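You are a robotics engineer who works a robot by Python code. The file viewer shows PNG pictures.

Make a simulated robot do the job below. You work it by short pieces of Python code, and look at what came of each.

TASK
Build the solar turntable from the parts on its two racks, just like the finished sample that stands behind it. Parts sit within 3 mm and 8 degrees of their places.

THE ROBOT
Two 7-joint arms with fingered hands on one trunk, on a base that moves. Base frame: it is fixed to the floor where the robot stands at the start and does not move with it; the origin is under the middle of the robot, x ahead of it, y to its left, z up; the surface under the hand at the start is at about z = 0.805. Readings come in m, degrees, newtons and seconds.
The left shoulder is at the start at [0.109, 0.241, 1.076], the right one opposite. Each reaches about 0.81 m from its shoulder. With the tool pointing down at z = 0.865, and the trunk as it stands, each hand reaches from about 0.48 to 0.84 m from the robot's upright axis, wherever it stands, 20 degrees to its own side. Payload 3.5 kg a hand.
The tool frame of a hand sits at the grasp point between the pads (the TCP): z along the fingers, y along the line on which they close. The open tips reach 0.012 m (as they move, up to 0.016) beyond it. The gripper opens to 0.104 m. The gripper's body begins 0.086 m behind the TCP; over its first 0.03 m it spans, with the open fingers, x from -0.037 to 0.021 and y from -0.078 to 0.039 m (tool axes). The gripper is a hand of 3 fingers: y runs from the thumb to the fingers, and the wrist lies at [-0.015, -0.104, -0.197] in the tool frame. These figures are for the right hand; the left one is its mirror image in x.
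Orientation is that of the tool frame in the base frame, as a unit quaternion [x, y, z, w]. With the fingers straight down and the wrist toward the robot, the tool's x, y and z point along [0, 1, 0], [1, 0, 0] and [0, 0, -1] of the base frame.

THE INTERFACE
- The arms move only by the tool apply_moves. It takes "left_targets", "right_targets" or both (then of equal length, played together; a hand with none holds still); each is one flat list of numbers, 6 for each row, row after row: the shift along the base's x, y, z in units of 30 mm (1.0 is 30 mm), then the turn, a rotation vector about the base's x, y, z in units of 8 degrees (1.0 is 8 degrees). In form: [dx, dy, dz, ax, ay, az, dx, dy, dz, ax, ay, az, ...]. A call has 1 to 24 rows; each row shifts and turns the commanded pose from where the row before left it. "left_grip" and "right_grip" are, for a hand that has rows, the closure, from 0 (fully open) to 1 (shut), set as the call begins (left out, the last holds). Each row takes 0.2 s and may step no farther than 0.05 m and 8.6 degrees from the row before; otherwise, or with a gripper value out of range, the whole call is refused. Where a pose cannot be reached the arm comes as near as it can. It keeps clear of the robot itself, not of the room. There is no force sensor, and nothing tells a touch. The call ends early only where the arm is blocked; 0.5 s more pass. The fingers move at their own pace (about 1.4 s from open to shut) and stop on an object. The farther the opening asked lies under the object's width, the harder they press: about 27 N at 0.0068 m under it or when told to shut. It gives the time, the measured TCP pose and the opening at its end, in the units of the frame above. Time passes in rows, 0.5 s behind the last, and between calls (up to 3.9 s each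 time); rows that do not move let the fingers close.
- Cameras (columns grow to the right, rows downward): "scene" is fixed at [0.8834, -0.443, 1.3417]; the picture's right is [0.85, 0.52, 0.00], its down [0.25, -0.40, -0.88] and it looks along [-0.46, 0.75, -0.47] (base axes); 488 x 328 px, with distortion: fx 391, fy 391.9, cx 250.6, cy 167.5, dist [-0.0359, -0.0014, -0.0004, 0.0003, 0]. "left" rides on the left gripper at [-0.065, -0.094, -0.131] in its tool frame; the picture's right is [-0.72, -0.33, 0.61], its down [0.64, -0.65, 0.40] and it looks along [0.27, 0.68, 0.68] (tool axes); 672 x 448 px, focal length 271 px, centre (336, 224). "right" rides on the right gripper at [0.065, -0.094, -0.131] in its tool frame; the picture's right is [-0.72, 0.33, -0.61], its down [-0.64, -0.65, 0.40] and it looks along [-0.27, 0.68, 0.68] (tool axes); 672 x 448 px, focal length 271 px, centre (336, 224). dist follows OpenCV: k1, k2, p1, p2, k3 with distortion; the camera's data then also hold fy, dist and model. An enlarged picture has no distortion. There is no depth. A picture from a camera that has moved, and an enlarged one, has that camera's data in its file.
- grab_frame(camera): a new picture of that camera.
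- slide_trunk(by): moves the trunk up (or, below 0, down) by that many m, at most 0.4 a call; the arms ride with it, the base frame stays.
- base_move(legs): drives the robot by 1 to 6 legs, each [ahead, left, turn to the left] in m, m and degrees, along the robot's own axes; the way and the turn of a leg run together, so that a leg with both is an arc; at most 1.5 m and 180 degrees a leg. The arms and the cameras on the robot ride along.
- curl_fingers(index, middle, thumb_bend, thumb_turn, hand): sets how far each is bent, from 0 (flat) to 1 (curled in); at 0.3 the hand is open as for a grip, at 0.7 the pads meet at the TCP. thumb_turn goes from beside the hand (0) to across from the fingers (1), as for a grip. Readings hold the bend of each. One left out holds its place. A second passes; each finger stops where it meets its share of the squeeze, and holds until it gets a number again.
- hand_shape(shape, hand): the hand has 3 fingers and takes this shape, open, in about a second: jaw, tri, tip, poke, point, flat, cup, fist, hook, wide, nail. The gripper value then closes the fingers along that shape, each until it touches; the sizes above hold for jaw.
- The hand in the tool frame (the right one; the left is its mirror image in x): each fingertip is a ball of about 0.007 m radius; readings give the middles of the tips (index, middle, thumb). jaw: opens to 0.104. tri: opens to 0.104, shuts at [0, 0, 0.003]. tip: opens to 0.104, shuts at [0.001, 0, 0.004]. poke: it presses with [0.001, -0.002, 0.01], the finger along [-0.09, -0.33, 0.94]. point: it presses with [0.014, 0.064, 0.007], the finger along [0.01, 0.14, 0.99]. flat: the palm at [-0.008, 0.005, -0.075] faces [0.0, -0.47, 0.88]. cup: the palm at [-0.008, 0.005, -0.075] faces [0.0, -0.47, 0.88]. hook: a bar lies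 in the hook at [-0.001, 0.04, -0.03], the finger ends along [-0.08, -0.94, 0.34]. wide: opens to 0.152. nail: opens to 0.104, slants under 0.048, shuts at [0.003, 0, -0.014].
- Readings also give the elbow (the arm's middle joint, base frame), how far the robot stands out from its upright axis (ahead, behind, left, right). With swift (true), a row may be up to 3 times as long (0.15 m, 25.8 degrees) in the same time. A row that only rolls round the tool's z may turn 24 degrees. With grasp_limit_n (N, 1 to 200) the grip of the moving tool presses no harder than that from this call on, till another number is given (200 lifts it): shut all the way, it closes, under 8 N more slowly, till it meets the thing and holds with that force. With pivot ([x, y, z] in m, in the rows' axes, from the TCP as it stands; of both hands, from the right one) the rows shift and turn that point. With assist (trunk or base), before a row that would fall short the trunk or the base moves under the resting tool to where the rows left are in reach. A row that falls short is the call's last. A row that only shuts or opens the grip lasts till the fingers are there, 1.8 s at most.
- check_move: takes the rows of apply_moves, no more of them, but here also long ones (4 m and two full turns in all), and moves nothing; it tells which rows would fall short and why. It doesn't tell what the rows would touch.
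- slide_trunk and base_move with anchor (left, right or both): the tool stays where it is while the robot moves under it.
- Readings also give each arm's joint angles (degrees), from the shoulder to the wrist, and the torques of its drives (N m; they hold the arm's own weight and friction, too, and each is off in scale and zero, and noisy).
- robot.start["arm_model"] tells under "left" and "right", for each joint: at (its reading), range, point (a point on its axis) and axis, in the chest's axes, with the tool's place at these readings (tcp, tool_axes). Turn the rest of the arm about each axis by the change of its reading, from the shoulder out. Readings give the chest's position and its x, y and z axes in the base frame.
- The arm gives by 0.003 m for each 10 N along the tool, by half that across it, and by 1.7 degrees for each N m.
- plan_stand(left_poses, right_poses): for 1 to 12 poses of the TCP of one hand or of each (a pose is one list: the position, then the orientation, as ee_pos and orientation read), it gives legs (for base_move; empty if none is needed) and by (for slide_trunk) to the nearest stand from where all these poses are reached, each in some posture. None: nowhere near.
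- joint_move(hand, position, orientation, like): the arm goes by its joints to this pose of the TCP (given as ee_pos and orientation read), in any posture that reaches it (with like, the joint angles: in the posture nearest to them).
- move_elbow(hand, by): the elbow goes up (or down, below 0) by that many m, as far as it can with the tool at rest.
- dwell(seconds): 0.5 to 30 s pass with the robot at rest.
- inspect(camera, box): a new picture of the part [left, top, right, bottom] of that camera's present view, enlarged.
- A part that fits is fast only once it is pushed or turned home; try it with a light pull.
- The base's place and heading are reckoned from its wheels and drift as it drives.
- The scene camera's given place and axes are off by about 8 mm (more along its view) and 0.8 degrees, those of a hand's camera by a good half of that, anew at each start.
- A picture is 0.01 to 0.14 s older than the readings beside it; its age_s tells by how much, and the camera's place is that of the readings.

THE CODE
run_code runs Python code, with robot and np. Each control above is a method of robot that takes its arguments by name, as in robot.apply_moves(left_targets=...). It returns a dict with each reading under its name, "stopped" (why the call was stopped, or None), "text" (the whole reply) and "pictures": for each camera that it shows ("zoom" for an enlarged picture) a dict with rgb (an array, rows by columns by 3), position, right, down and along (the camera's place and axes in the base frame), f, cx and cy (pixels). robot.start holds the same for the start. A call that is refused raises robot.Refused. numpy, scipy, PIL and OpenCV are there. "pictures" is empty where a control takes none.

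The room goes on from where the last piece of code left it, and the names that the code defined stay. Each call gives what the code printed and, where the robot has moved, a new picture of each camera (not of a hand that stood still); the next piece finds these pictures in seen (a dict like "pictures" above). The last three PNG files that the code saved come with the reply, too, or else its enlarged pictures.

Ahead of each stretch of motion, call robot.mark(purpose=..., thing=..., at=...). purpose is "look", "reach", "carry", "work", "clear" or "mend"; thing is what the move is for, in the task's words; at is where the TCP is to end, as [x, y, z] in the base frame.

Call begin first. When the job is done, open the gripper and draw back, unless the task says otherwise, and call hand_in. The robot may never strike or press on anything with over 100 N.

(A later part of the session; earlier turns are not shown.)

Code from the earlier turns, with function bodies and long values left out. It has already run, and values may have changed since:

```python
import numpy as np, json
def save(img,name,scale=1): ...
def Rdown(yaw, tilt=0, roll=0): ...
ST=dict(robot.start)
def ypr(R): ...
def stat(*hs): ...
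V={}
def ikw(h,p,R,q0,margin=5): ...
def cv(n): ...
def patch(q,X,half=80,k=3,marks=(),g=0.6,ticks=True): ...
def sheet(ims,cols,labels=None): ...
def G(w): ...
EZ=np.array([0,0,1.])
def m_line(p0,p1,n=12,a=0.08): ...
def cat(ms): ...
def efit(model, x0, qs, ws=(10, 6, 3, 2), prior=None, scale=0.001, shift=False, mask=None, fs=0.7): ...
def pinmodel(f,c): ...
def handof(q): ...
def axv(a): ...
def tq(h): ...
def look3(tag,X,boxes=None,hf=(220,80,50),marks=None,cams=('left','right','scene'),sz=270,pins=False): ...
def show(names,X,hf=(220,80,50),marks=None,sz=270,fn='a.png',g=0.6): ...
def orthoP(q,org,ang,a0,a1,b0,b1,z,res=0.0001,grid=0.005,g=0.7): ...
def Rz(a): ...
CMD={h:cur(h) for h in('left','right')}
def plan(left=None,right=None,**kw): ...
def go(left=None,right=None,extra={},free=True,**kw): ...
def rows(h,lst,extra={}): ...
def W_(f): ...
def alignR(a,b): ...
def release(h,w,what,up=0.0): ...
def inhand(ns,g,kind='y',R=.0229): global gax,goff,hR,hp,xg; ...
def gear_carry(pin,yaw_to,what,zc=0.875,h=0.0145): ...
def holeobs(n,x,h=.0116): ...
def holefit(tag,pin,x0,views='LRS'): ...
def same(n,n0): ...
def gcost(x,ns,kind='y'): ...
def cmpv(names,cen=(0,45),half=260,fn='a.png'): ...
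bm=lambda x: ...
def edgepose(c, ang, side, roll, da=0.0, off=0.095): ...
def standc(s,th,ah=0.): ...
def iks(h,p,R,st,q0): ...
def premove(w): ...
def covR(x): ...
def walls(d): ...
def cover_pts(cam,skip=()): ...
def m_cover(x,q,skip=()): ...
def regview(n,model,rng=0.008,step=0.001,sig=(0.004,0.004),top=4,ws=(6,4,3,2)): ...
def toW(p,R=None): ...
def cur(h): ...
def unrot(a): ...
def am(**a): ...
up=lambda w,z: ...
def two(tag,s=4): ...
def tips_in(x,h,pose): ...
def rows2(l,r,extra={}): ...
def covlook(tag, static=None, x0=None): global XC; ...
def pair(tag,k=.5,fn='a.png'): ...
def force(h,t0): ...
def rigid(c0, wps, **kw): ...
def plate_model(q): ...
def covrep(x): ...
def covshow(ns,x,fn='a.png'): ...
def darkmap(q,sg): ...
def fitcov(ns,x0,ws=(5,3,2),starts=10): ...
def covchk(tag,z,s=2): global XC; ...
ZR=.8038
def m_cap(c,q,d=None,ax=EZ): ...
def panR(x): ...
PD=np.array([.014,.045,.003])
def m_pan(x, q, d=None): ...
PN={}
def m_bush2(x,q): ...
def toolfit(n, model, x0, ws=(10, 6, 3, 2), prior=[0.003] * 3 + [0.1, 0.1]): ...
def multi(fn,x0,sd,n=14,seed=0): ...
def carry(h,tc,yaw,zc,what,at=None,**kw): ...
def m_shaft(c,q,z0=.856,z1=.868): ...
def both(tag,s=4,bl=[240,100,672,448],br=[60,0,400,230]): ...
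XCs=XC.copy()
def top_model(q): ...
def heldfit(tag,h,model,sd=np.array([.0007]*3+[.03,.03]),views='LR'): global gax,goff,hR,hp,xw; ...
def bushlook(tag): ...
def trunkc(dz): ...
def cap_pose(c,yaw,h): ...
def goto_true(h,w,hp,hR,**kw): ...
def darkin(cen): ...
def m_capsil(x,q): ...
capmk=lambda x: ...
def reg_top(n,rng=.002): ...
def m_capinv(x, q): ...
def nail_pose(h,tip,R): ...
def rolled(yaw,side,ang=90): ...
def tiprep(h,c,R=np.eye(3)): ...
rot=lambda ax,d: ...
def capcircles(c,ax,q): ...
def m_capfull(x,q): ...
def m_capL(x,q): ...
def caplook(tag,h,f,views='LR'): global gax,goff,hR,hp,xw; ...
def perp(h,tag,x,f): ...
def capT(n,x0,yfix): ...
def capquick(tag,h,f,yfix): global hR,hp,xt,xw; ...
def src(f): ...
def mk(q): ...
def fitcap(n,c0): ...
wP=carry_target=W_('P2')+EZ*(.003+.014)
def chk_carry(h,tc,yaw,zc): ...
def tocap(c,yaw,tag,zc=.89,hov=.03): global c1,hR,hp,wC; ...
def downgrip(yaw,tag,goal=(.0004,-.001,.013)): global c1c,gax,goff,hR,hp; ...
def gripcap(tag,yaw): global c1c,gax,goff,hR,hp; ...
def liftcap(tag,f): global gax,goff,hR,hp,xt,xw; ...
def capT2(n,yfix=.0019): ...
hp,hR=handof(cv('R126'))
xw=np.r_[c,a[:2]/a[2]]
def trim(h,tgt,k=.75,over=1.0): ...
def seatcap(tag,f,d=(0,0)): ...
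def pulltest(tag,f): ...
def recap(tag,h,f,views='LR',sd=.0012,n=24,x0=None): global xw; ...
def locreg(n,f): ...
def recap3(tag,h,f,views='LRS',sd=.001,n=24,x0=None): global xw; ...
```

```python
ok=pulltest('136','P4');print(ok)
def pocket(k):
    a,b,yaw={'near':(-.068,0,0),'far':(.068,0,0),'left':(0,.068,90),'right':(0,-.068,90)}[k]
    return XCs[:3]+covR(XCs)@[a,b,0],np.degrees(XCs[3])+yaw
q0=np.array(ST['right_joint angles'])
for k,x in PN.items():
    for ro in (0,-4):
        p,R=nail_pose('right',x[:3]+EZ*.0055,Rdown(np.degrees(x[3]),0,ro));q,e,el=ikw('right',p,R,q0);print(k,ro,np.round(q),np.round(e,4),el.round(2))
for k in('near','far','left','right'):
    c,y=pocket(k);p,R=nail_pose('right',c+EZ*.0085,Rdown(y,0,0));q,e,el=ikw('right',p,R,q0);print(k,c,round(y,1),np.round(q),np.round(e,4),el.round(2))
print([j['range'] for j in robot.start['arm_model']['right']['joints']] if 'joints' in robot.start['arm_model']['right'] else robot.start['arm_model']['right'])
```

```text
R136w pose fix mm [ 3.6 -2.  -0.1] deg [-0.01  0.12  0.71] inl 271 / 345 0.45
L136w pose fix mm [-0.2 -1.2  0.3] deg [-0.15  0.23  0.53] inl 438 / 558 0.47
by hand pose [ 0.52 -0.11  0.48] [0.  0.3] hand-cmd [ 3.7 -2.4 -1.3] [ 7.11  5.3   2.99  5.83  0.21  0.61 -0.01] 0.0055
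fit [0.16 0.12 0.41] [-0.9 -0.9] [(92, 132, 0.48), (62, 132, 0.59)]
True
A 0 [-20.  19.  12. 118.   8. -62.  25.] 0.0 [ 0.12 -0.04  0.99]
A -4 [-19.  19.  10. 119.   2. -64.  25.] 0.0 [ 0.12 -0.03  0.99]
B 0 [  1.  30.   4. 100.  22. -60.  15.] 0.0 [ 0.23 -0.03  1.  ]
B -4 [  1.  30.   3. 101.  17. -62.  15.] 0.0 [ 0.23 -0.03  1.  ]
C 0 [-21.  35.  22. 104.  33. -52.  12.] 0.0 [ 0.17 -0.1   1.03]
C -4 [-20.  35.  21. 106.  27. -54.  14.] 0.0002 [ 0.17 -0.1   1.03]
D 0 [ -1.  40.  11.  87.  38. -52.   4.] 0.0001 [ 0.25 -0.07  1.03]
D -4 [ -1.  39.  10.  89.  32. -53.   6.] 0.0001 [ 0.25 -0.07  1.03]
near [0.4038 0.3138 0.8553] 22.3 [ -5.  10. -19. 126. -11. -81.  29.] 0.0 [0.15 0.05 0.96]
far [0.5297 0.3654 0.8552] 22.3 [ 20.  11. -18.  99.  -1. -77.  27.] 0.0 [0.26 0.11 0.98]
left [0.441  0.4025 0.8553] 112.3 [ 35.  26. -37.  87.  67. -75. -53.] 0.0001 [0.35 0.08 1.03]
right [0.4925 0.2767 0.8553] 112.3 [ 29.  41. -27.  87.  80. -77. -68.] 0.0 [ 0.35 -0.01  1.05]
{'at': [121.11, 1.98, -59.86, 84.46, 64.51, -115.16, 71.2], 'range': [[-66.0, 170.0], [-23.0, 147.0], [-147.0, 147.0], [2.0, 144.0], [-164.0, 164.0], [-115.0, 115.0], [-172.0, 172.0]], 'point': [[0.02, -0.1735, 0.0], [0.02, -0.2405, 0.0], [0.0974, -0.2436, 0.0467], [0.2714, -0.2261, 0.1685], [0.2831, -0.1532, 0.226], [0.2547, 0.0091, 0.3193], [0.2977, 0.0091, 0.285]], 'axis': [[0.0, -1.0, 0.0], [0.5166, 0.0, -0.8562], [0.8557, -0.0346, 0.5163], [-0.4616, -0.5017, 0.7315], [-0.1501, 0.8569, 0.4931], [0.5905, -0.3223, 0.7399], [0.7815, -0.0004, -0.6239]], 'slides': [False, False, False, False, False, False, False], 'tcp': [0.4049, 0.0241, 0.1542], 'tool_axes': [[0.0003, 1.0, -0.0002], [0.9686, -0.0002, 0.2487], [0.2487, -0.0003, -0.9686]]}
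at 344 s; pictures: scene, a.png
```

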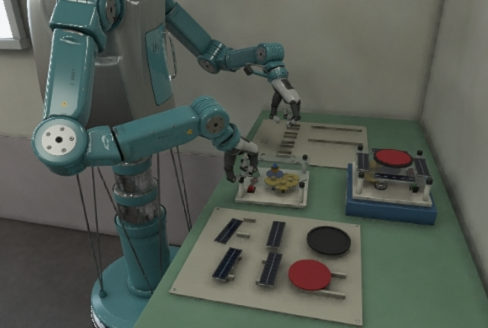

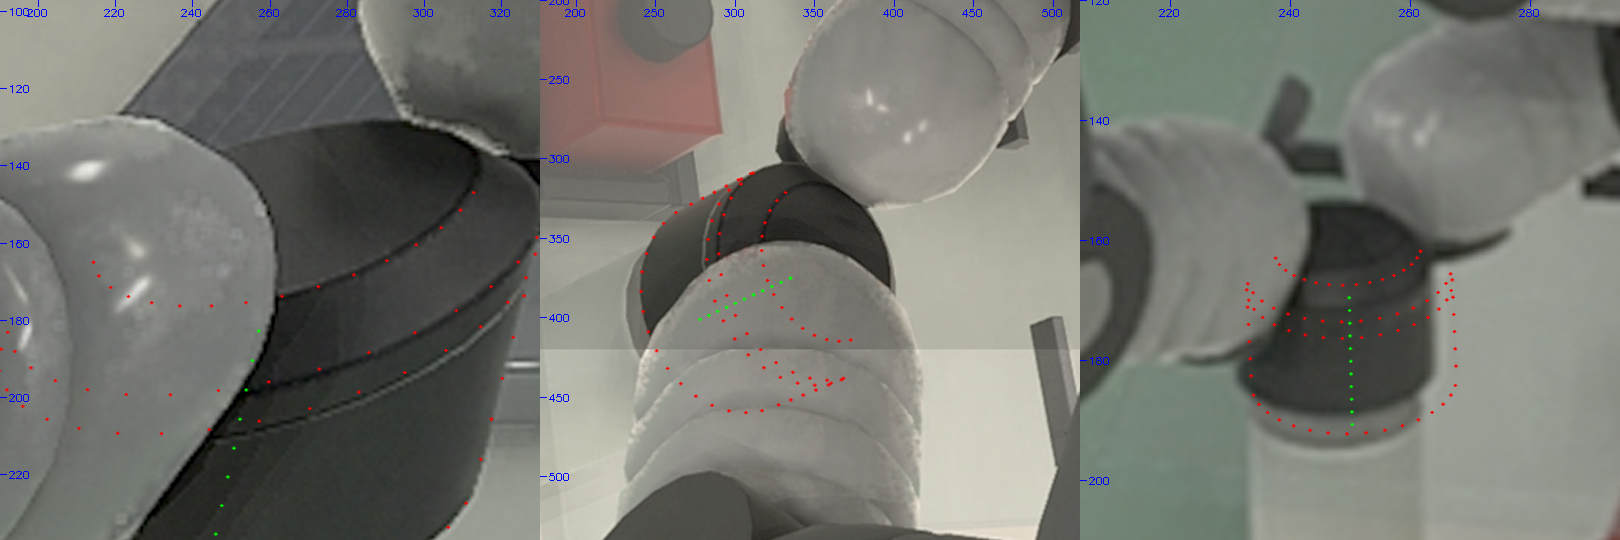

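```python
rows('right',[(0,0,-.002)])
release('right',0.026,'black cap')
def panT(x,off=0.,h=.0085): return x[:3]+panR(x)@[0,off,-PD[2]+h]
def topan(k,off,tag,zc=.89,hov=.03,roll=-1.5,w=.038):
    global wP,xp,hp,hR
    x=PN[k];wP=nail_pose('right',panT(x,off),Rdown(np.degrees(x[3]),0,roll));p0,R0=CMD['right']
    ws=[(np.r_[p0[:2],zc],R0),(np.r_[wP[0][:2],zc-.015],wP[1]),(wP[0]+EZ*hov,wP[1])]
    a,n=plan(right=ws,acc=.012,vend=.005);t=robot.check_move(**unrot(a))['text'];print(n,t.split('\n')[0])
    if 'every row' not in t: return
    robot.mark(purpose='reach',thing='solar panel',at=list(map(float,wP[0])))
    go(right=ws,acc=.012,vend=.005,free=False,extra={'right_grip':G(w)})
    panlook(k,off,tag)
def panlook(k,off,tag,x0=None):
    global xp,hp,hR
    x=PN[k] if x0 is None else x0;ns=look3(tag,x[:3],boxes={'right':(110,110),'scene':(40,40)},cams=('right','scene'))
    md=lambda y,q:m_pan(np.r_[y[:2],x[2],y[2],x[4:]],q)
    y,st=multi(lambda y:efit(md,y,[cv('R'+tag)],ws=(12,8,4,2),prior=[.003,.003,.05],scale=[1e-3,1e-3,.02]),x[[0,1,3]],np.array([.001,.001,.01]),10)
    xp=np.r_[y[:2],x[2],y[2],x[4:]];print('panel fit',((xp-x)[:2]*1000).round(1),np.degrees(xp[3]-x[3]).round(2),st)
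    hp,hR=handof(cv('R'+tag));tiprep('right',panT(xp,off,0),panR(xp));print('hand ypr',ypr(hR).round(1),'panel yaw',np.degrees(xp[3]).round(1))
    show(ns,xp[:3],hf=[620,170],marks=lambda q:[(m_pan(xp,q)[0],(255,0,0))],sz=400)
topan('A',.014,'137',zc=.893)
```

```text
15 every row is in reach
right 15 rows; err mm [ 1.1 -1.6  0.7] deg [ 0.27  0.19 -0.19] w 0.0376 elbow uv [ 0.114 -0.096  0.998] tq [3.54, 3.79, 1.55, 4.99]
panel fit [-2.2 -0.5] -0.04 [(43, 69, 0.37)]
tips [[29.2, -4.6, 37.7], [-24.1, -4.1, 39.4]] hand-cmd [-0.1 -2.4 -0.2] 0.0376 [[0.0002, 0.0262, -0.0141], [0.0005, -0.0271, -0.0157]] [ 3.54  3.79  1.55  4.99 -0.39  0.68 -0.07]
hand ypr [ 7.2 -0.1 -1.4] panel yaw 7.4
at 349 s; pictures: scene, right
```

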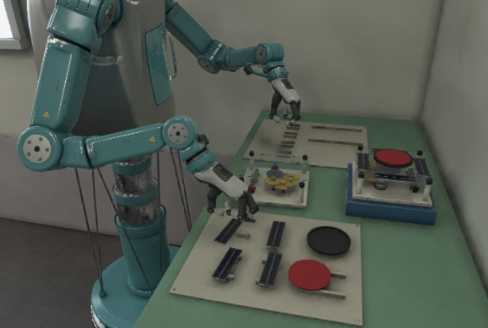

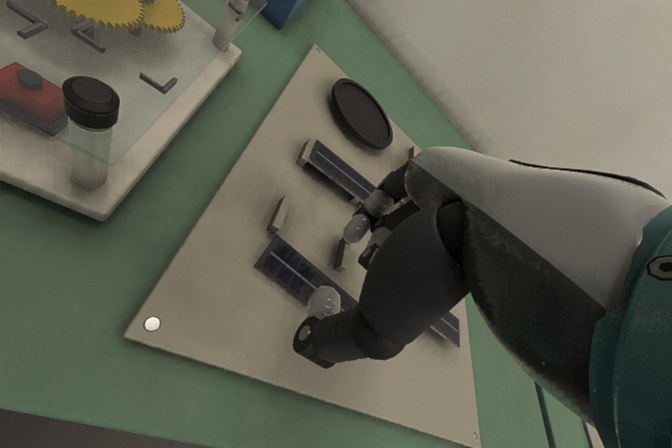

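View /tmp/a.png

```text
The path /tmp/a.png does not exist. Please provide a valid path.
```

```python
import os;print(os.getcwd())
q=cv('R137');yw=np.degrees(xp[3])
i1=orthoP(q,xp[:2],yw,-.03,.07,-.06,.06,ZR+.003,res=.0002,grid=.01)
i2=orthoP(q,xp[:2],yw,-.03,.07,-.06,.06,ZR+.010,res=.0002,grid=.01)
save(sheet([i1,i2],2),'b.png')
show(['R137','S137'],xp[:3],hf=[500,150],marks=lambda q:[(m_pan(xp,q)[0],(255,0,0))],sz=300,fn='c.png')
```

```text
/workdir/runs/start0
at 349 s; pictures: b.png, c.png
```

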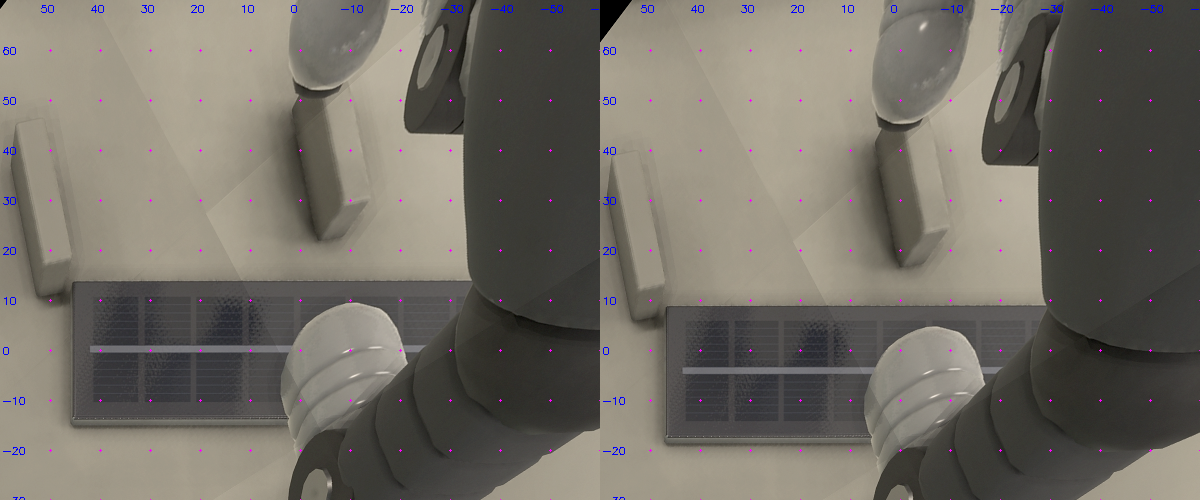

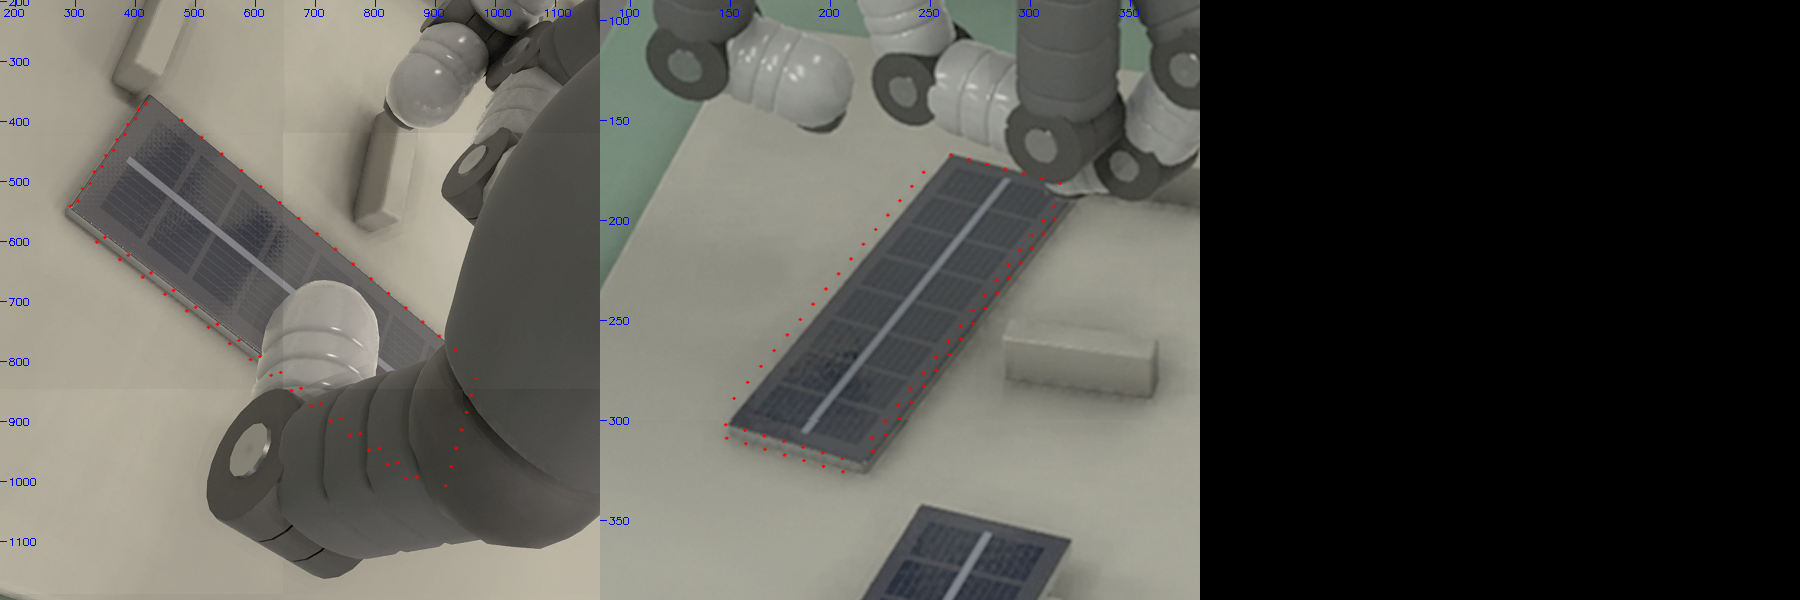

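```python
def ray(q,uv):
    d=q['along']+q['right']*(uv[0]-q['cx'])/q['f']+q['down']*(uv[1]-q['cy'])/q.get('fy',q['f']);return q['position'],d/np.linalg.norm(d)
def ontool(q,uv,x):
    o,d=ray(q,uv);o=hR.T@(o-hp);d=hR.T@d;return o+d*(x-o[0])/d[0]
qs_=cv('S137');qr=cv('R137')
for nm,uv,x in(('midPIP',(305,162),-.018),('midDIP',(245,133),-.017),('thumbIP',(128,122),-.008),('thumb ball',(190,130),.0005),('idxDIP',(345,172),-.005)): print(nm,'scene',(ontool(qs_,uv,x)*1000).round(1))
for nm,uv,x in(('midPIP',(965,470),-.004),('idxDIP',(1040,255),.009),('thumbIP',(590,945),.008),('idx ball',(885,350),.0002)): print(nm,'right',(ontool(qr,uv,x)*1000).round(1))
show(['S0'],PN['A'][:3],hf=[60],sz=250,fn='c.png')
```

```text
midPIP scene [-18.   31.3 -29.2]
midDIP scene [-17.    7.1 -34.2]
thumbIP scene [ -8.  -46.5 -19. ]
thumb ball scene [  0.5 -25.1 -16.2]
idxDIP scene [ -5.   40.8 -19.6]
midPIP right [ -4.    6.9 -27.3]
idxDIP right [  9.   12.6 -47.6]
thumbIP right [  8.  -48.2 -19.2]
idx ball right [  0.2  29.5 -10.3]
at 349 s; pictures: c.png
```

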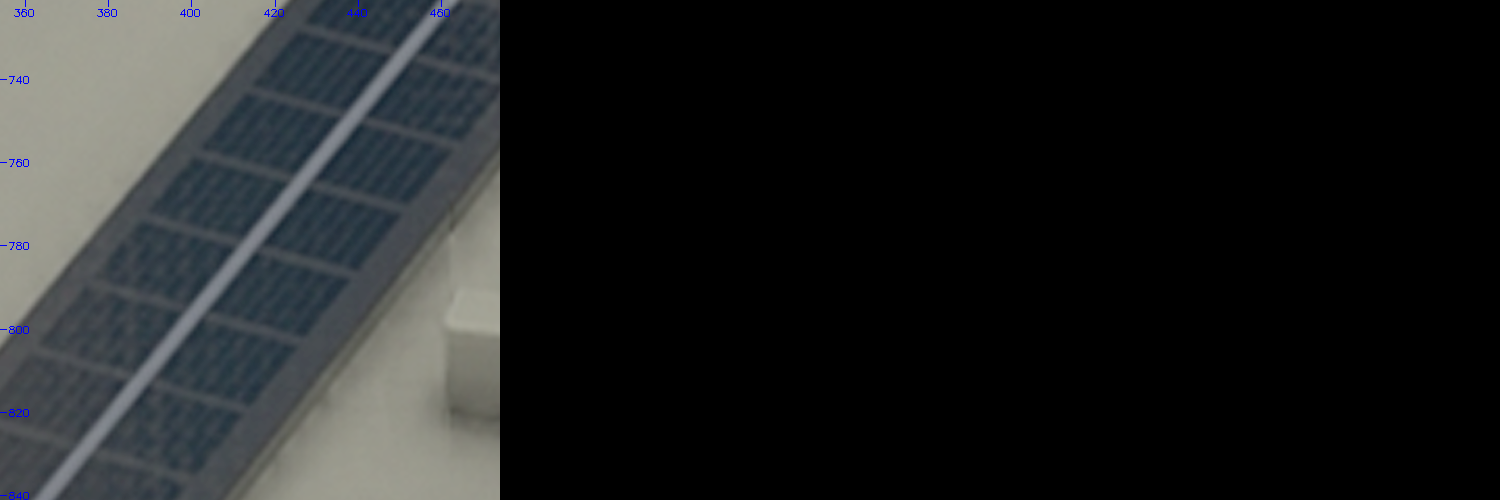

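```python
def pandown(k,off,tag,z=.0088):
    T=np.array(ST['right_fingertips'])[[0,2]]@hR.T+hp;R=panR(xp);m=(T.mean(0)-panT(xp,off,0))@R;d=R@(np.array([0,0,z])-m);p0,R0=CMD['right'];print(d)
    Q=Rz(np.degrees(xp[3])-ypr(hR)[0])
    go(right=[(p0+d*[1,1,.5],Q@R0),(p0+d,Q@R0)],acc=.008,vend=.003,free=False)
    panlook(k,off,tag,xp)
_show=show
def show(names,X,hf=(220,80,50),marks=None,sz=270,fn='a.png',g=0.6): _show(names,X,hf,marks,min(sz,300),fn,g)
pandown('A',.012,'138')
```

```text
[-0.0028  0.0019 -0.0298]
right 4 rows; err mm [ 0.6 -1.6  1.3] deg [ 0.28  0.03 -0.37] w 0.0377 elbow uv [ 0.109 -0.085  0.995] tq [3.27, 3.32, 1.29, 4.29]
panel fit [-1.1  0. ] 0.24 [(33, 69, 0.6)]
tips [[25.9, 0.4, 8.1], [-27.4, 1.1, 9.7]] hand-cmd [-2.1 -1.7 -0.1] 0.0377 [[0.0002, 0.0262, -0.0141], [0.0005, -0.0271, -0.0157]] [ 3.27  3.32  1.29  4.29 -0.26  0.5  -0.11]
hand ypr [ 7.2  0.  -1.3] panel yaw 7.6
at 350 s; pictures: scene, right, a.png
```

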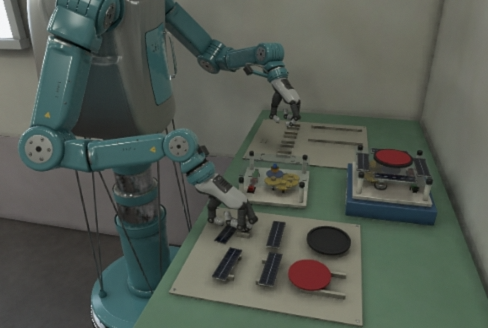

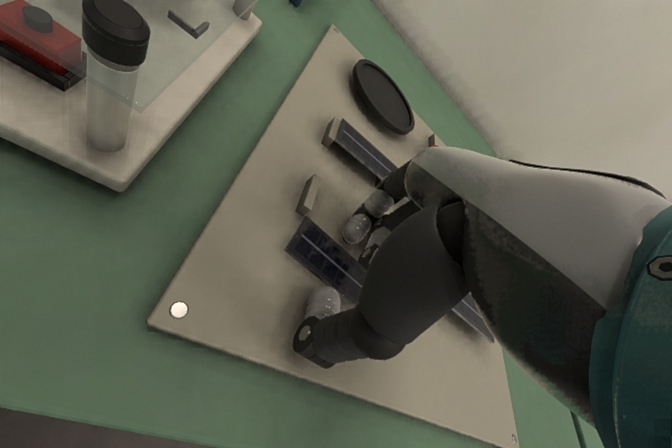

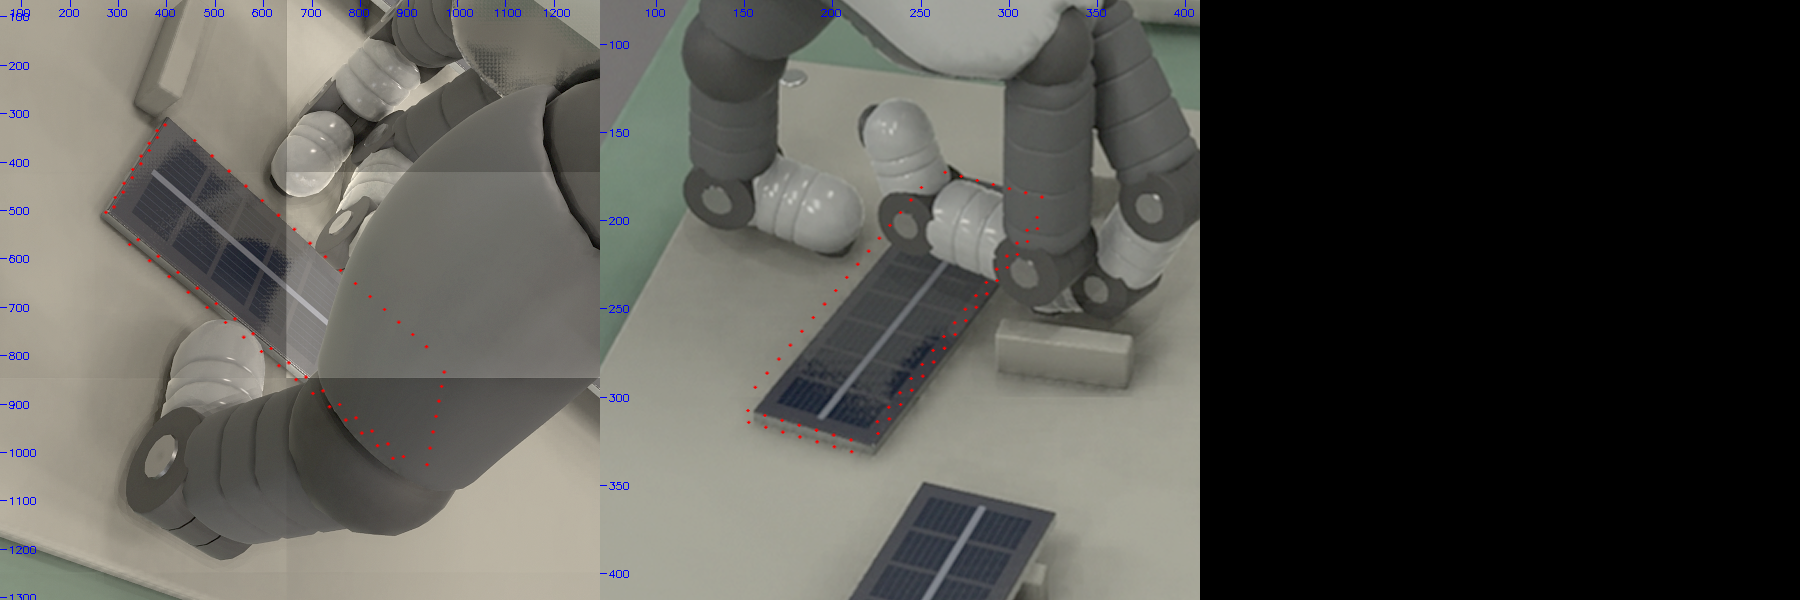

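```python
def panfree(n,x0,n_=10):
    md=lambda y,q:m_pan(np.r_[y[:4],x0[4:]],q)
    y,st=multi(lambda y:efit(md,y,[cv(n)],ws=(10,6,4,2),prior=[.004,.004,.004,.05],scale=[1e-3]*3+[.02]),x0[:4],np.array([.001,.001,.001,.01]),n_)
    return np.r_[y,x0[4:]],st
for n in('R137','R138'):
    y,st=panfree(n,xp);hp,hR=handof(cv(n));print(n,((y-PN['A'])[:3]*1000).round(1),st);tiprep('right',panT(y,.012,0),panR(y))
q=cv('S138');save(sheet([patch(q,(200,205),30,9,g=.7),patch(q,(335,235),45,6,g=.7),patch(cv('R138'),(690,440),110,2.45,g=.7)],3),'c.png')
```

```text
Traceback (most recent call last):
  File "code174", line 4, in multi
    r=fn(np.array(x0)+rng.normal(size=len(x0))*sd*(i>0));o.append((sum(s[0]-s[0]*0.1*s[2] for s in r[1]),r))
  File "code247", line 3, in <lambda>
    y,st=multi(lambda y:efit(md,y,[cv(n)],ws=(10,6,4,2),prior=[.004,.004,.004,.05],scale=[1e-3]*3+[.02]),x0[:4],np.array([.001,.001,.001,.01]),n_)
                        ~~~~^^^^^^^^^^^^^^^^^^^^^^^^^^^^^^^^^^^^^^^^^^^^^^^^^^^^^^^^^^^^^^^^^^^^^^^^^^^^
  File "code29", line 44, in efit
    s_=least_squares(res,x,loss='cauchy',f_scale=max(fs,w/4),x_scale=scale);x=s_.x
  File "code29", line 41, in res
    r=[((proj(q,model(x,q)[0])+(x[:2] if shift else 0)-e)*n).sum(1)*wt for q,(e,n,wt) in zip(qs,E)]
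         ~~~~~~~~~~~~~~~~~~~~~~~~~~~~~~~~~~~~~~~~~~~~~^~
ValueError: operands could not be broadcast together with shapes (62,2) (69,2)
at 350 s; pictures: none, as the robot has not moved
```

```python
def m_pan2(x,q,ref,d=None):
    w,l,t=PD if d is None else d;R=panR(x);c=x[:3];cam=panR(ref).T@(q['position']-ref[:3]);ms=[]
    for ax,hs,ho,n in ((0,w,l,24),(1,l,w,9)):
        for sg in (1,-1):
            e=np.eye(3);m=e[ax]*sg*hs;o=e[1-ax]*ho
            ms.append(m_line(c+R@(m-o),c+R@(m+o),n))
            if (cam-m)[ax]*sg>.012: ms.append(m_line(c+R@(m-o-e[2]*t),c+R@(m+o-e[2]*t),n))
    return cat(ms)
def panfree(n,x0,n_=10):
    md=lambda y,q:m_pan2(np.r_[y[:4],x0[4:]],q,x0)
    y,st=multi(lambda y:efit(md,y,[cv(n)],ws=(10,6,4,2),prior=[.004,.004,.004,.05],scale=[1e-3]*3+[.02]),x0[:4],np.array([.001,.001,.001,.01]),n_)
    return np.r_[y,x0[4:]],st
ims=[]
for n in('R137','R138'):
    y,st=panfree(n,xp);hp,hR=handof(cv(n));print(n,((y-PN['A'])[:3]*1000).round(1),st);tiprep('right',panT(y,.012,0),panR(y))
    ims.append(patch(cv(n),y[:3]+panR(y)@[0,.032,0],160,1.7,[(m_pan2(y,cv(n),y)[0],(255,0,0))]))
q=cv('S138');save(sheet(ims+[patch(q,(200,205),30,9,g=.7)],3),'c.png')
```

```text
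R137 [-7.3  0.2  7.1] [(54, 99, 0.39)]
tips [[34.3, -4.0, 30.6], [-19.0, -3.4, 32.3]] hand-cmd [ 2.7 -4.3 29.6] 0.0377 [[0.0002, 0.0262, -0.0141], [0.0005, -0.0271, -0.0157]] [ 3.27  3.32  1.29  4.29 -0.26  0.5  -0.11]
R138 [-0.4 -1.  -3.4] [(47, 99, 0.43)]
tips [[23.0, 1.4, 11.4], [-30.3, 1.8, 13.1]] hand-cmd [-2.1 -1.7 -0.1] 0.0377 [[0.0002, 0.0262, -0.0141], [0.0005, -0.0271, -0.0157]] [ 3.27  3.32  1.29  4.29 -0.26  0.5  -0.11]
at 350 s; pictures: c.png
```

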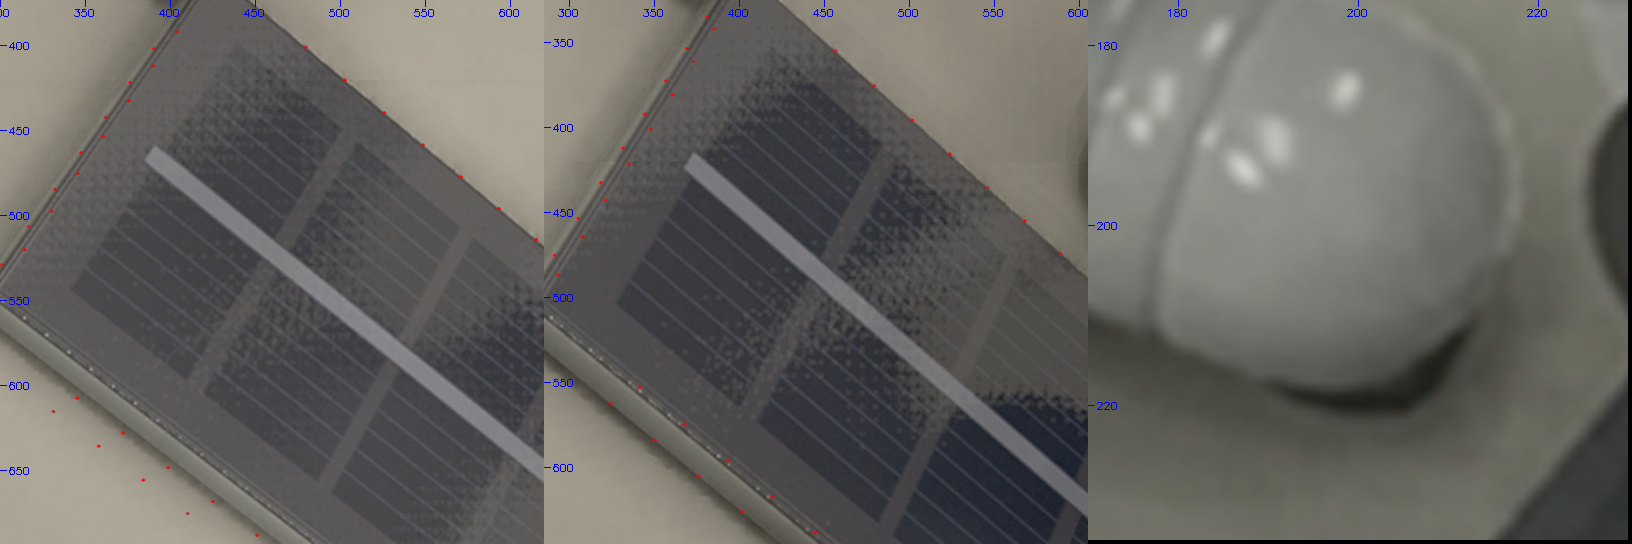

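```python
rows('right',[(0,0,-.0008)])
rows('right',[(0,0,0)],extra={'right_grip':1.0,'grasp_limit_n':5})
stat('right');print(tq('right'))
look3('139',xp[:3],boxes={'right':(110,110),'scene':(40,40)},cams=('right','scene'))
hp,hR=handof(cv('R139'));tiprep('right',panT(xp,.012,0),panR(xp))
save(sheet([patch(cv('R139'),panT(xp,.02,.003),330,.9),patch(cv('S139'),panT(xp,.012,.005),90,3.3)],2),'c.png')
```

```text
right p [0.4701 0.1314 0.7977] yaw/tilt/roll [ 7.14  0.17 -1.23] w 0.0266 nail elbow [0.1306, -0.0469, 0.9952] q [-19.2, 21.4, 7.3, 119.4, 3.5, -63.6, 30.7]
   tips [[0.0022, 0.018, -0.0136], [-0.0082, -0.0031, -0.0481], [0.0015, -0.0206, -0.0151]] bend [0.72, 0.93, 0.5, 1.0]
[ 2.52  3.33  0.84  3.37  0.02  0.11 -0.14]
tips [[19.1, 3.3, 8.3], [-19.5, 3.0, 9.8]] hand-cmd [-0.7 -0.6  1.4] 0.0266 [[0.0022, 0.018, -0.0136], [0.0015, -0.0206, -0.0151]] [ 2.52  3.33  0.84  3.37  0.02  0.11 -0.14]
at 351 s; pictures: scene, right, c.png
```

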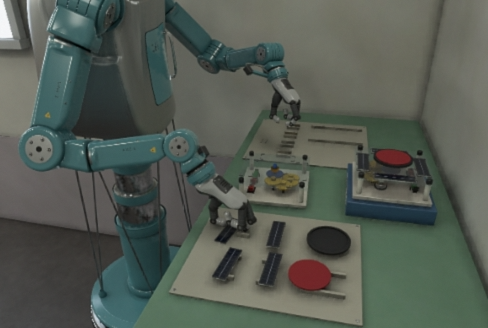

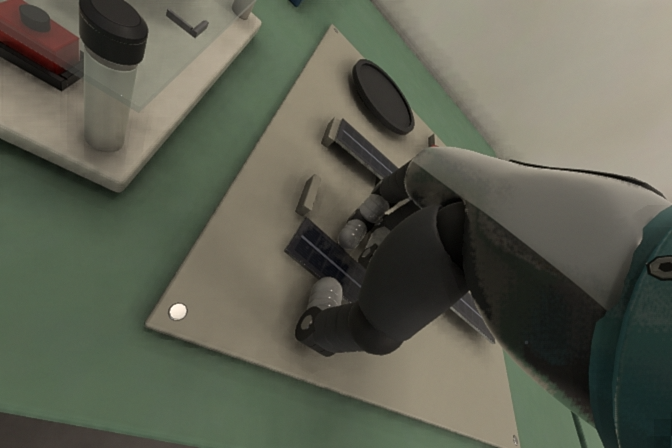

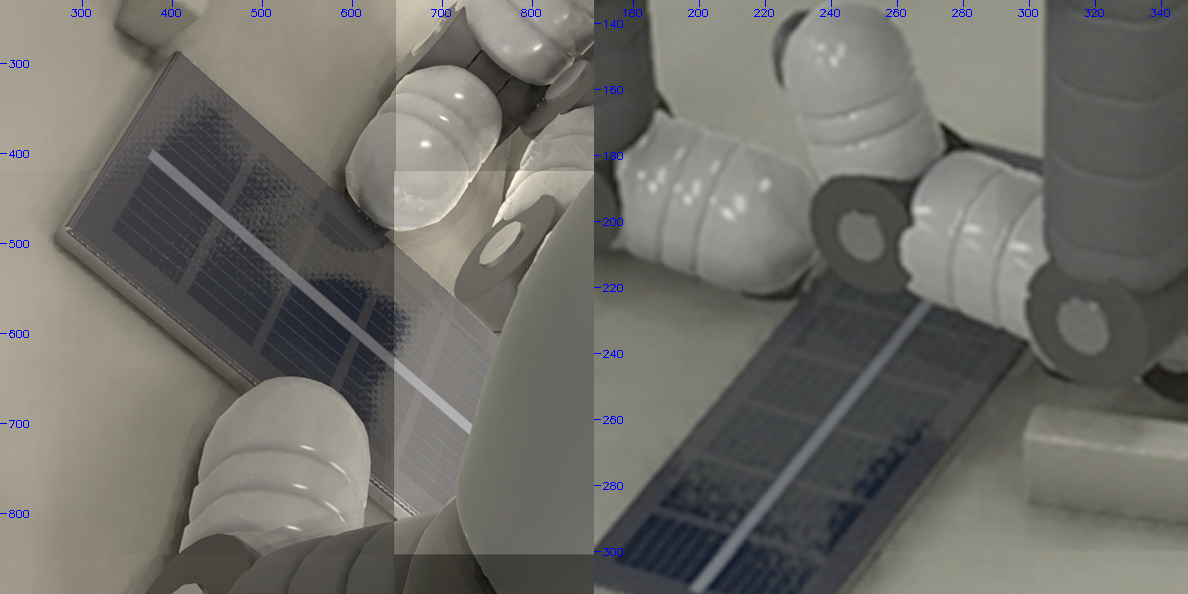

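```python
cP,yP=pocket('near')
robot.mark(purpose='carry',thing='solar panel',at=list(map(float,cP)))
rows('right',[(0,0,.004),(0,0,.008),(0,0,.008),(0,0,.008),(0,0,.008)])
stat('right')
X_=xp[:3]+EZ*.035
look3('140',X_,boxes={'right':(110,110),'scene':(40,40),'left':(56,37)})
save(sheet([patch(cv('R140'),X_+panR(xp)@[0,.02,0],330,.9),patch(cv('S140'),X_,130,2.3),patch(cv('L140'),X_,200,1.5)],3),'c.png')
```

```text
right p [0.4705 0.1314 0.8328] yaw/tilt/roll [ 7.14 -0.08 -1.29] w 0.0191 nail elbow [0.135, -0.0536, 0.997] q [-18.9, 23.1, 9.1, 125.7, 6.1, -70.7, 30.3]
   tips [[0.0033, 0.0138, -0.0147], [-0.0083, -0.0033, -0.0569], [0.0021, -0.0181, -0.0156]] bend [0.73, 0.99, 0.5, 1.0]
at 354 s; pictures: scene, right, c.png
```

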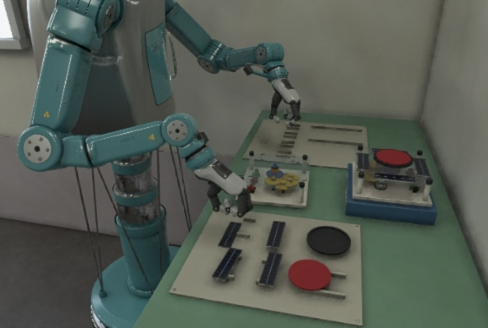

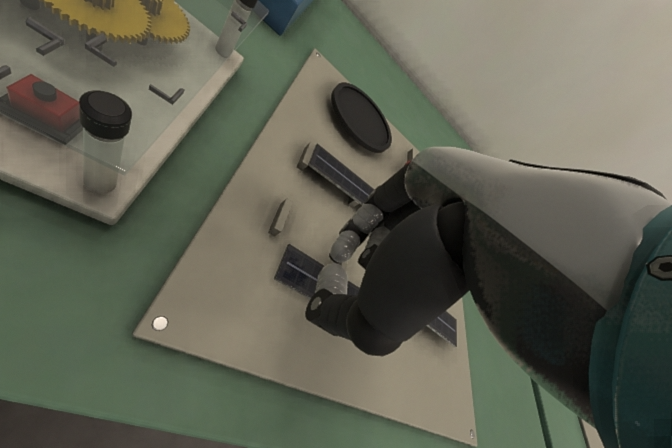

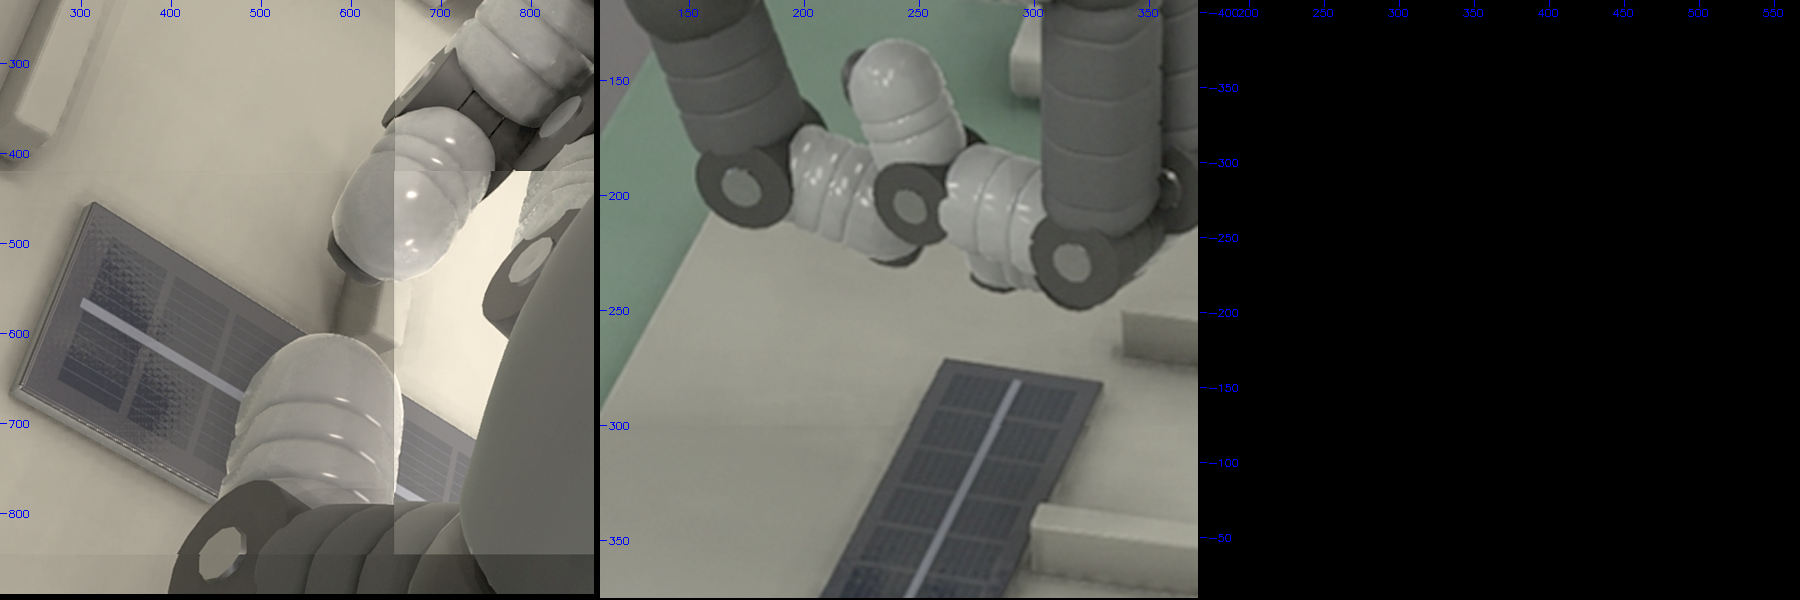

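```python
look3('141',xp[:3]+[0,-.01,0],boxes={'right':(110,110),'scene':(40,40)},cams=('right','scene'))
q=cv('S141')
x0=PN['A'].copy();best=[]
for dx in(-.004,0,.004):
  for dy in(-.015,-.01,-.005):
    for da in(.1,.15,.2):
        x=x0+[dx,dy,0,da,0,0];md=lambda y,q:m_pan2(np.r_[y[:2],x[2],y[2],0,0],q,x0)
        y,st=efit(md,x[[0,1,3]],[q],ws=(10,6,3,2),scale=[1e-3,1e-3,.02]);best.append((st[0][0],y))
best.sort(key=lambda b:-b[0]);y=best[0][1];print(best[0]);xA=np.r_[y[:2],x0[2],y[2],0,0];print(xA,np.degrees(xA[3]))
i1=orthoP(cv('R141'),xA[:2],np.degrees(xA[3]),-.03,.07,-.06,.06,ZR+.003,res=.0002,grid=.01)
i2=orthoP(q,xA[:2],np.degrees(xA[3]),-.03,.07,-.06,.06,ZR+.003,res=.0002,grid=.01)
i3=orthoP(q,xA[:2],np.degrees(xA[3]),-.03,.07,-.06,.06,ZR+.010,res=.0002,grid=.01)
save(sheet([i1,i2,i3],3),'b.png')
save(sheet([patch(q,xA[:3]+panR(xA)@[.0,-.04,0],50,5.5,[(m_pan2(xA,q,xA)[0],(255,0,0))]),patch(cv('R139'),(290,490),50,5.5)],2),'c.png')
```

```text
(60, array([0.4676, 0.1047, 0.2894]))
[0.4676 0.1047 0.8067 0.2894 0.     0.    ] 16.581014313758487
at 354 s; pictures: b.png, c.png
```

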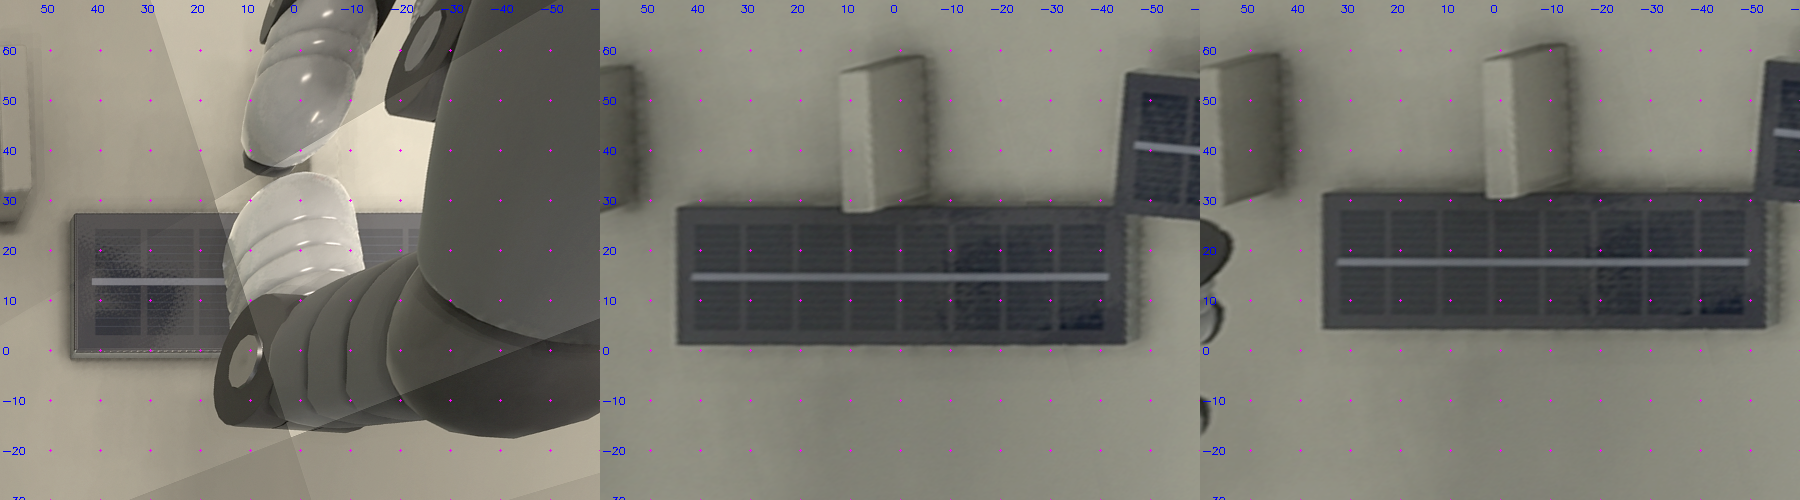

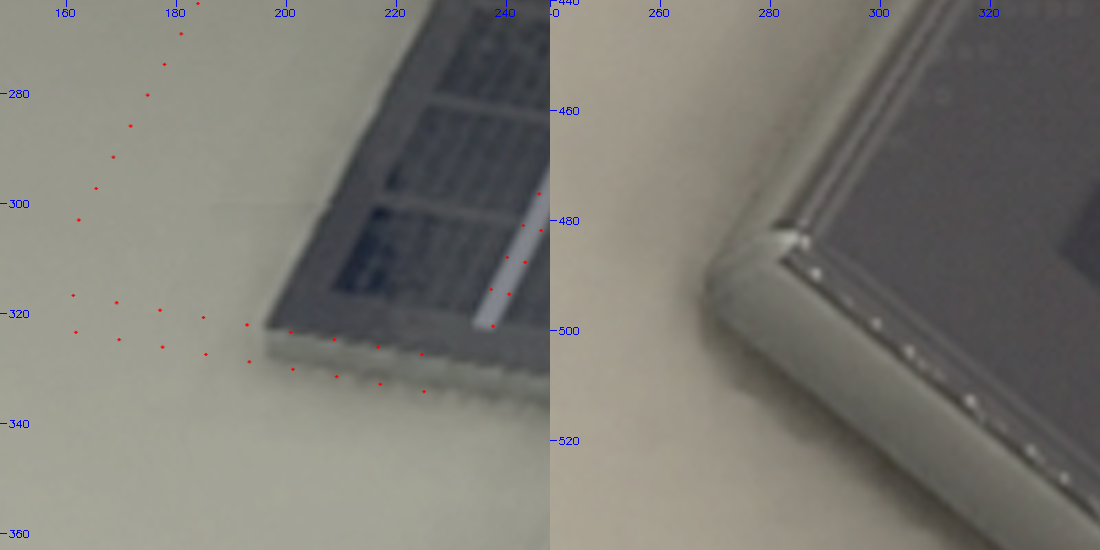

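```python
seen_=set()
for n,p in V.items():
    h={'L':'left','R':'right'}.get(n[0])
    if h and 'st' in p and p['st'].get(h+'_shape')=='nail' and not n.endswith('w'):
        s=p['st'];T=np.array(s[h+'_fingertips']);key=(h,round(s[h+'_width'],3))
        if key in seen_: continue
        seen_.add(key);print(n,s[h+'_width'],T[0]*1000,T[2]*1000,round(s[h+'_ee_pos'][2],3))
stat('right')
q=cv('S141');hp,hR=handof(cv('R141'));T=np.array(ST['right_fingertips'])[[0,2]]@hR.T+hp
look3('142',T.mean(0),boxes={'right':(56,37)},cams=('right','scene'))
save(sheet([patch(cv('S142'),T.mean(0),60,5,g=.7),patch(cv('R142'),T.mean(0),150,2,g=.6)],2),'c.png')
```

```text
L33 0.0966 [ 0.2 58.1  1.8] [ -0.9 -59.3   2.5] 0.849
L34 0.0299 [ -1.8  20.  -14.8] [ -1.3 -24.  -13.8] 0.83
L35 0.0249 [ -1.7  19.1 -14.7] [ -2.2 -20.1 -14.8] 0.801
L36 0.0159 [ -3.6  10.4 -14.5] [ -2.1 -18.7 -15.5] 0.802
L37 0.0048 [ -4.    7.1 -13.9] [ -2.4 -14.4 -15.6] 0.801
L43 0.0045 [ -5.2   6.3 -14.4] [ -3.4 -13.7 -15.3] 0.822
L44 0.0221 [ -2.4  17.6 -13.5] [ -1.8 -18.1 -15. ] 0.827
L46 0.0057 [ -3.2   9.5 -12.7] [ -2.4 -13.6 -14.6] 0.811
L56 0.0215 [ -1.8  17.9 -12.7] [ -2.2 -18.1 -14.9] 0.825
L57 0.0082 [ -4.3   9.  -13.9] [ -2.1 -13.5 -15.8] 0.809
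R76 0.1035 [ 1.3 58.3  2.7] [ -0.6 -59.4   2.6] 0.929
R77 0.1038 [-0.7 58.2  2.3] [  0.3 -60.9   0.9] 0.929
L78 0.104 [ 0.3 58.8  1.6] [ -0.1 -59.3   2.2] 0.822
L79 0.0952 [ 0.7 57.6  2.8] [  1.2 -59.8   1.2] 0.818
R79 0.0984 [-0.7 58.2  2.3] [ -1.  -60.9   0.7] 0.815
L81 0.0832 [ 0.7 47.7  4.6] [ -0.4 -56.2   0.9] 0.829
R81 0.0826 [ 0.1 47.7  3.9] [  0.9 -55.4   1.6] 0.828
L82 0.0835 [-0.4 46.5  4.9] [  0.5 -54.3   0.4] 0.88
R82 0.0818 [ 0.1 47.7  3.9] [  1.  -55.    0.6] 0.881
L83 0.0846 [ 0.3 48.4  4.6] [  0.5 -54.3   0.4] 0.861
R83 0.0843 [ 0.8 48.3  5.3] [  1.  -55.    0.6] 0.853
R84 0.0847 [ 0.8 48.3  5.3] [  1.5 -56.7   1. ] 0.847
L85 0.0312 [ -2.6  22.8 -14.4] [ -2.5 -24.1 -14.5] 0.819
L86 0.0154 [ -3.3  14.8 -13.4] [ -2.6 -16.9 -15.2] 0.802
L89 0.0144 [ -3.4  13.9 -13.1] [ -3.4 -15.9 -15.3] 0.873
R89 0.1009 [ 0.2 56.7  3.6] [  0.3 -58.9   2. ] 0.875
L93 0.028 [ -1.7  21.1 -14. ] [ -2.3 -20.8 -14.9] 0.895
R100 0.0238 [  3.3  16.9 -13. ] [  2.4 -20.2 -16.3] 0.879
R101 0.0065 [  2.5   8.7 -13. ] [  2.4 -14.  -14.6] 0.864
L102 0.023 [ -1.5  19.2 -13.2] [ -1.6 -18.8 -14.8] 0.944
R104 0.0049 [  5.3   8.2 -13.3] [  2.2 -14.1 -14.1] 0.942
R105 0.0234 [  1.9  18.4 -12.8] [  2.7 -19.9 -14.9] 0.942
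L111 0.0066 [ -2.9   8.7 -12.6] [ -2.7 -14.1 -14.9] 0.856
R117 0.0078 [  3.1   9.9 -13.3] [  2.2 -13.2 -14.9] 0.804
L119 0.024 [ -1.9  18.7 -13.9] [ -2.3 -20.2 -14.4] 0.896
R122 0.0071 [  3.3   8.8 -13.1] [  2.8 -14.4 -15.2] 0.856
R124 0.0245 [  2.   19.2 -14.1] [  2.6 -19.8 -14.9] 0.834
R137 0.0376 [  0.2  26.2 -14.1] [  0.5 -27.1 -15.7] 0.828
R139 0.0266 [  2.2  18.  -13.6] [  1.5 -20.6 -15.1] 0.798
R140 0.0191 [  3.3  13.8 -14.7] [  2.1 -18.1 -15.6] 0.833
right p [0.4705 0.1314 0.8328] yaw/tilt/roll [ 7.14 -0.08 -1.29] w 0.0191 nail elbow [0.135, -0.0536, 0.997] q [-18.9, 23.1, 9.1, 125.7, 6.1, -70.7, 30.3]
   tips [[0.0033, 0.0138, -0.0147], [-0.0083, -0.0033, -0.0569], [0.0021, -0.0181, -0.0156]] bend [0.73, 0.99, 0.5, 1.0]
at 354 s; pictures: c.png
```

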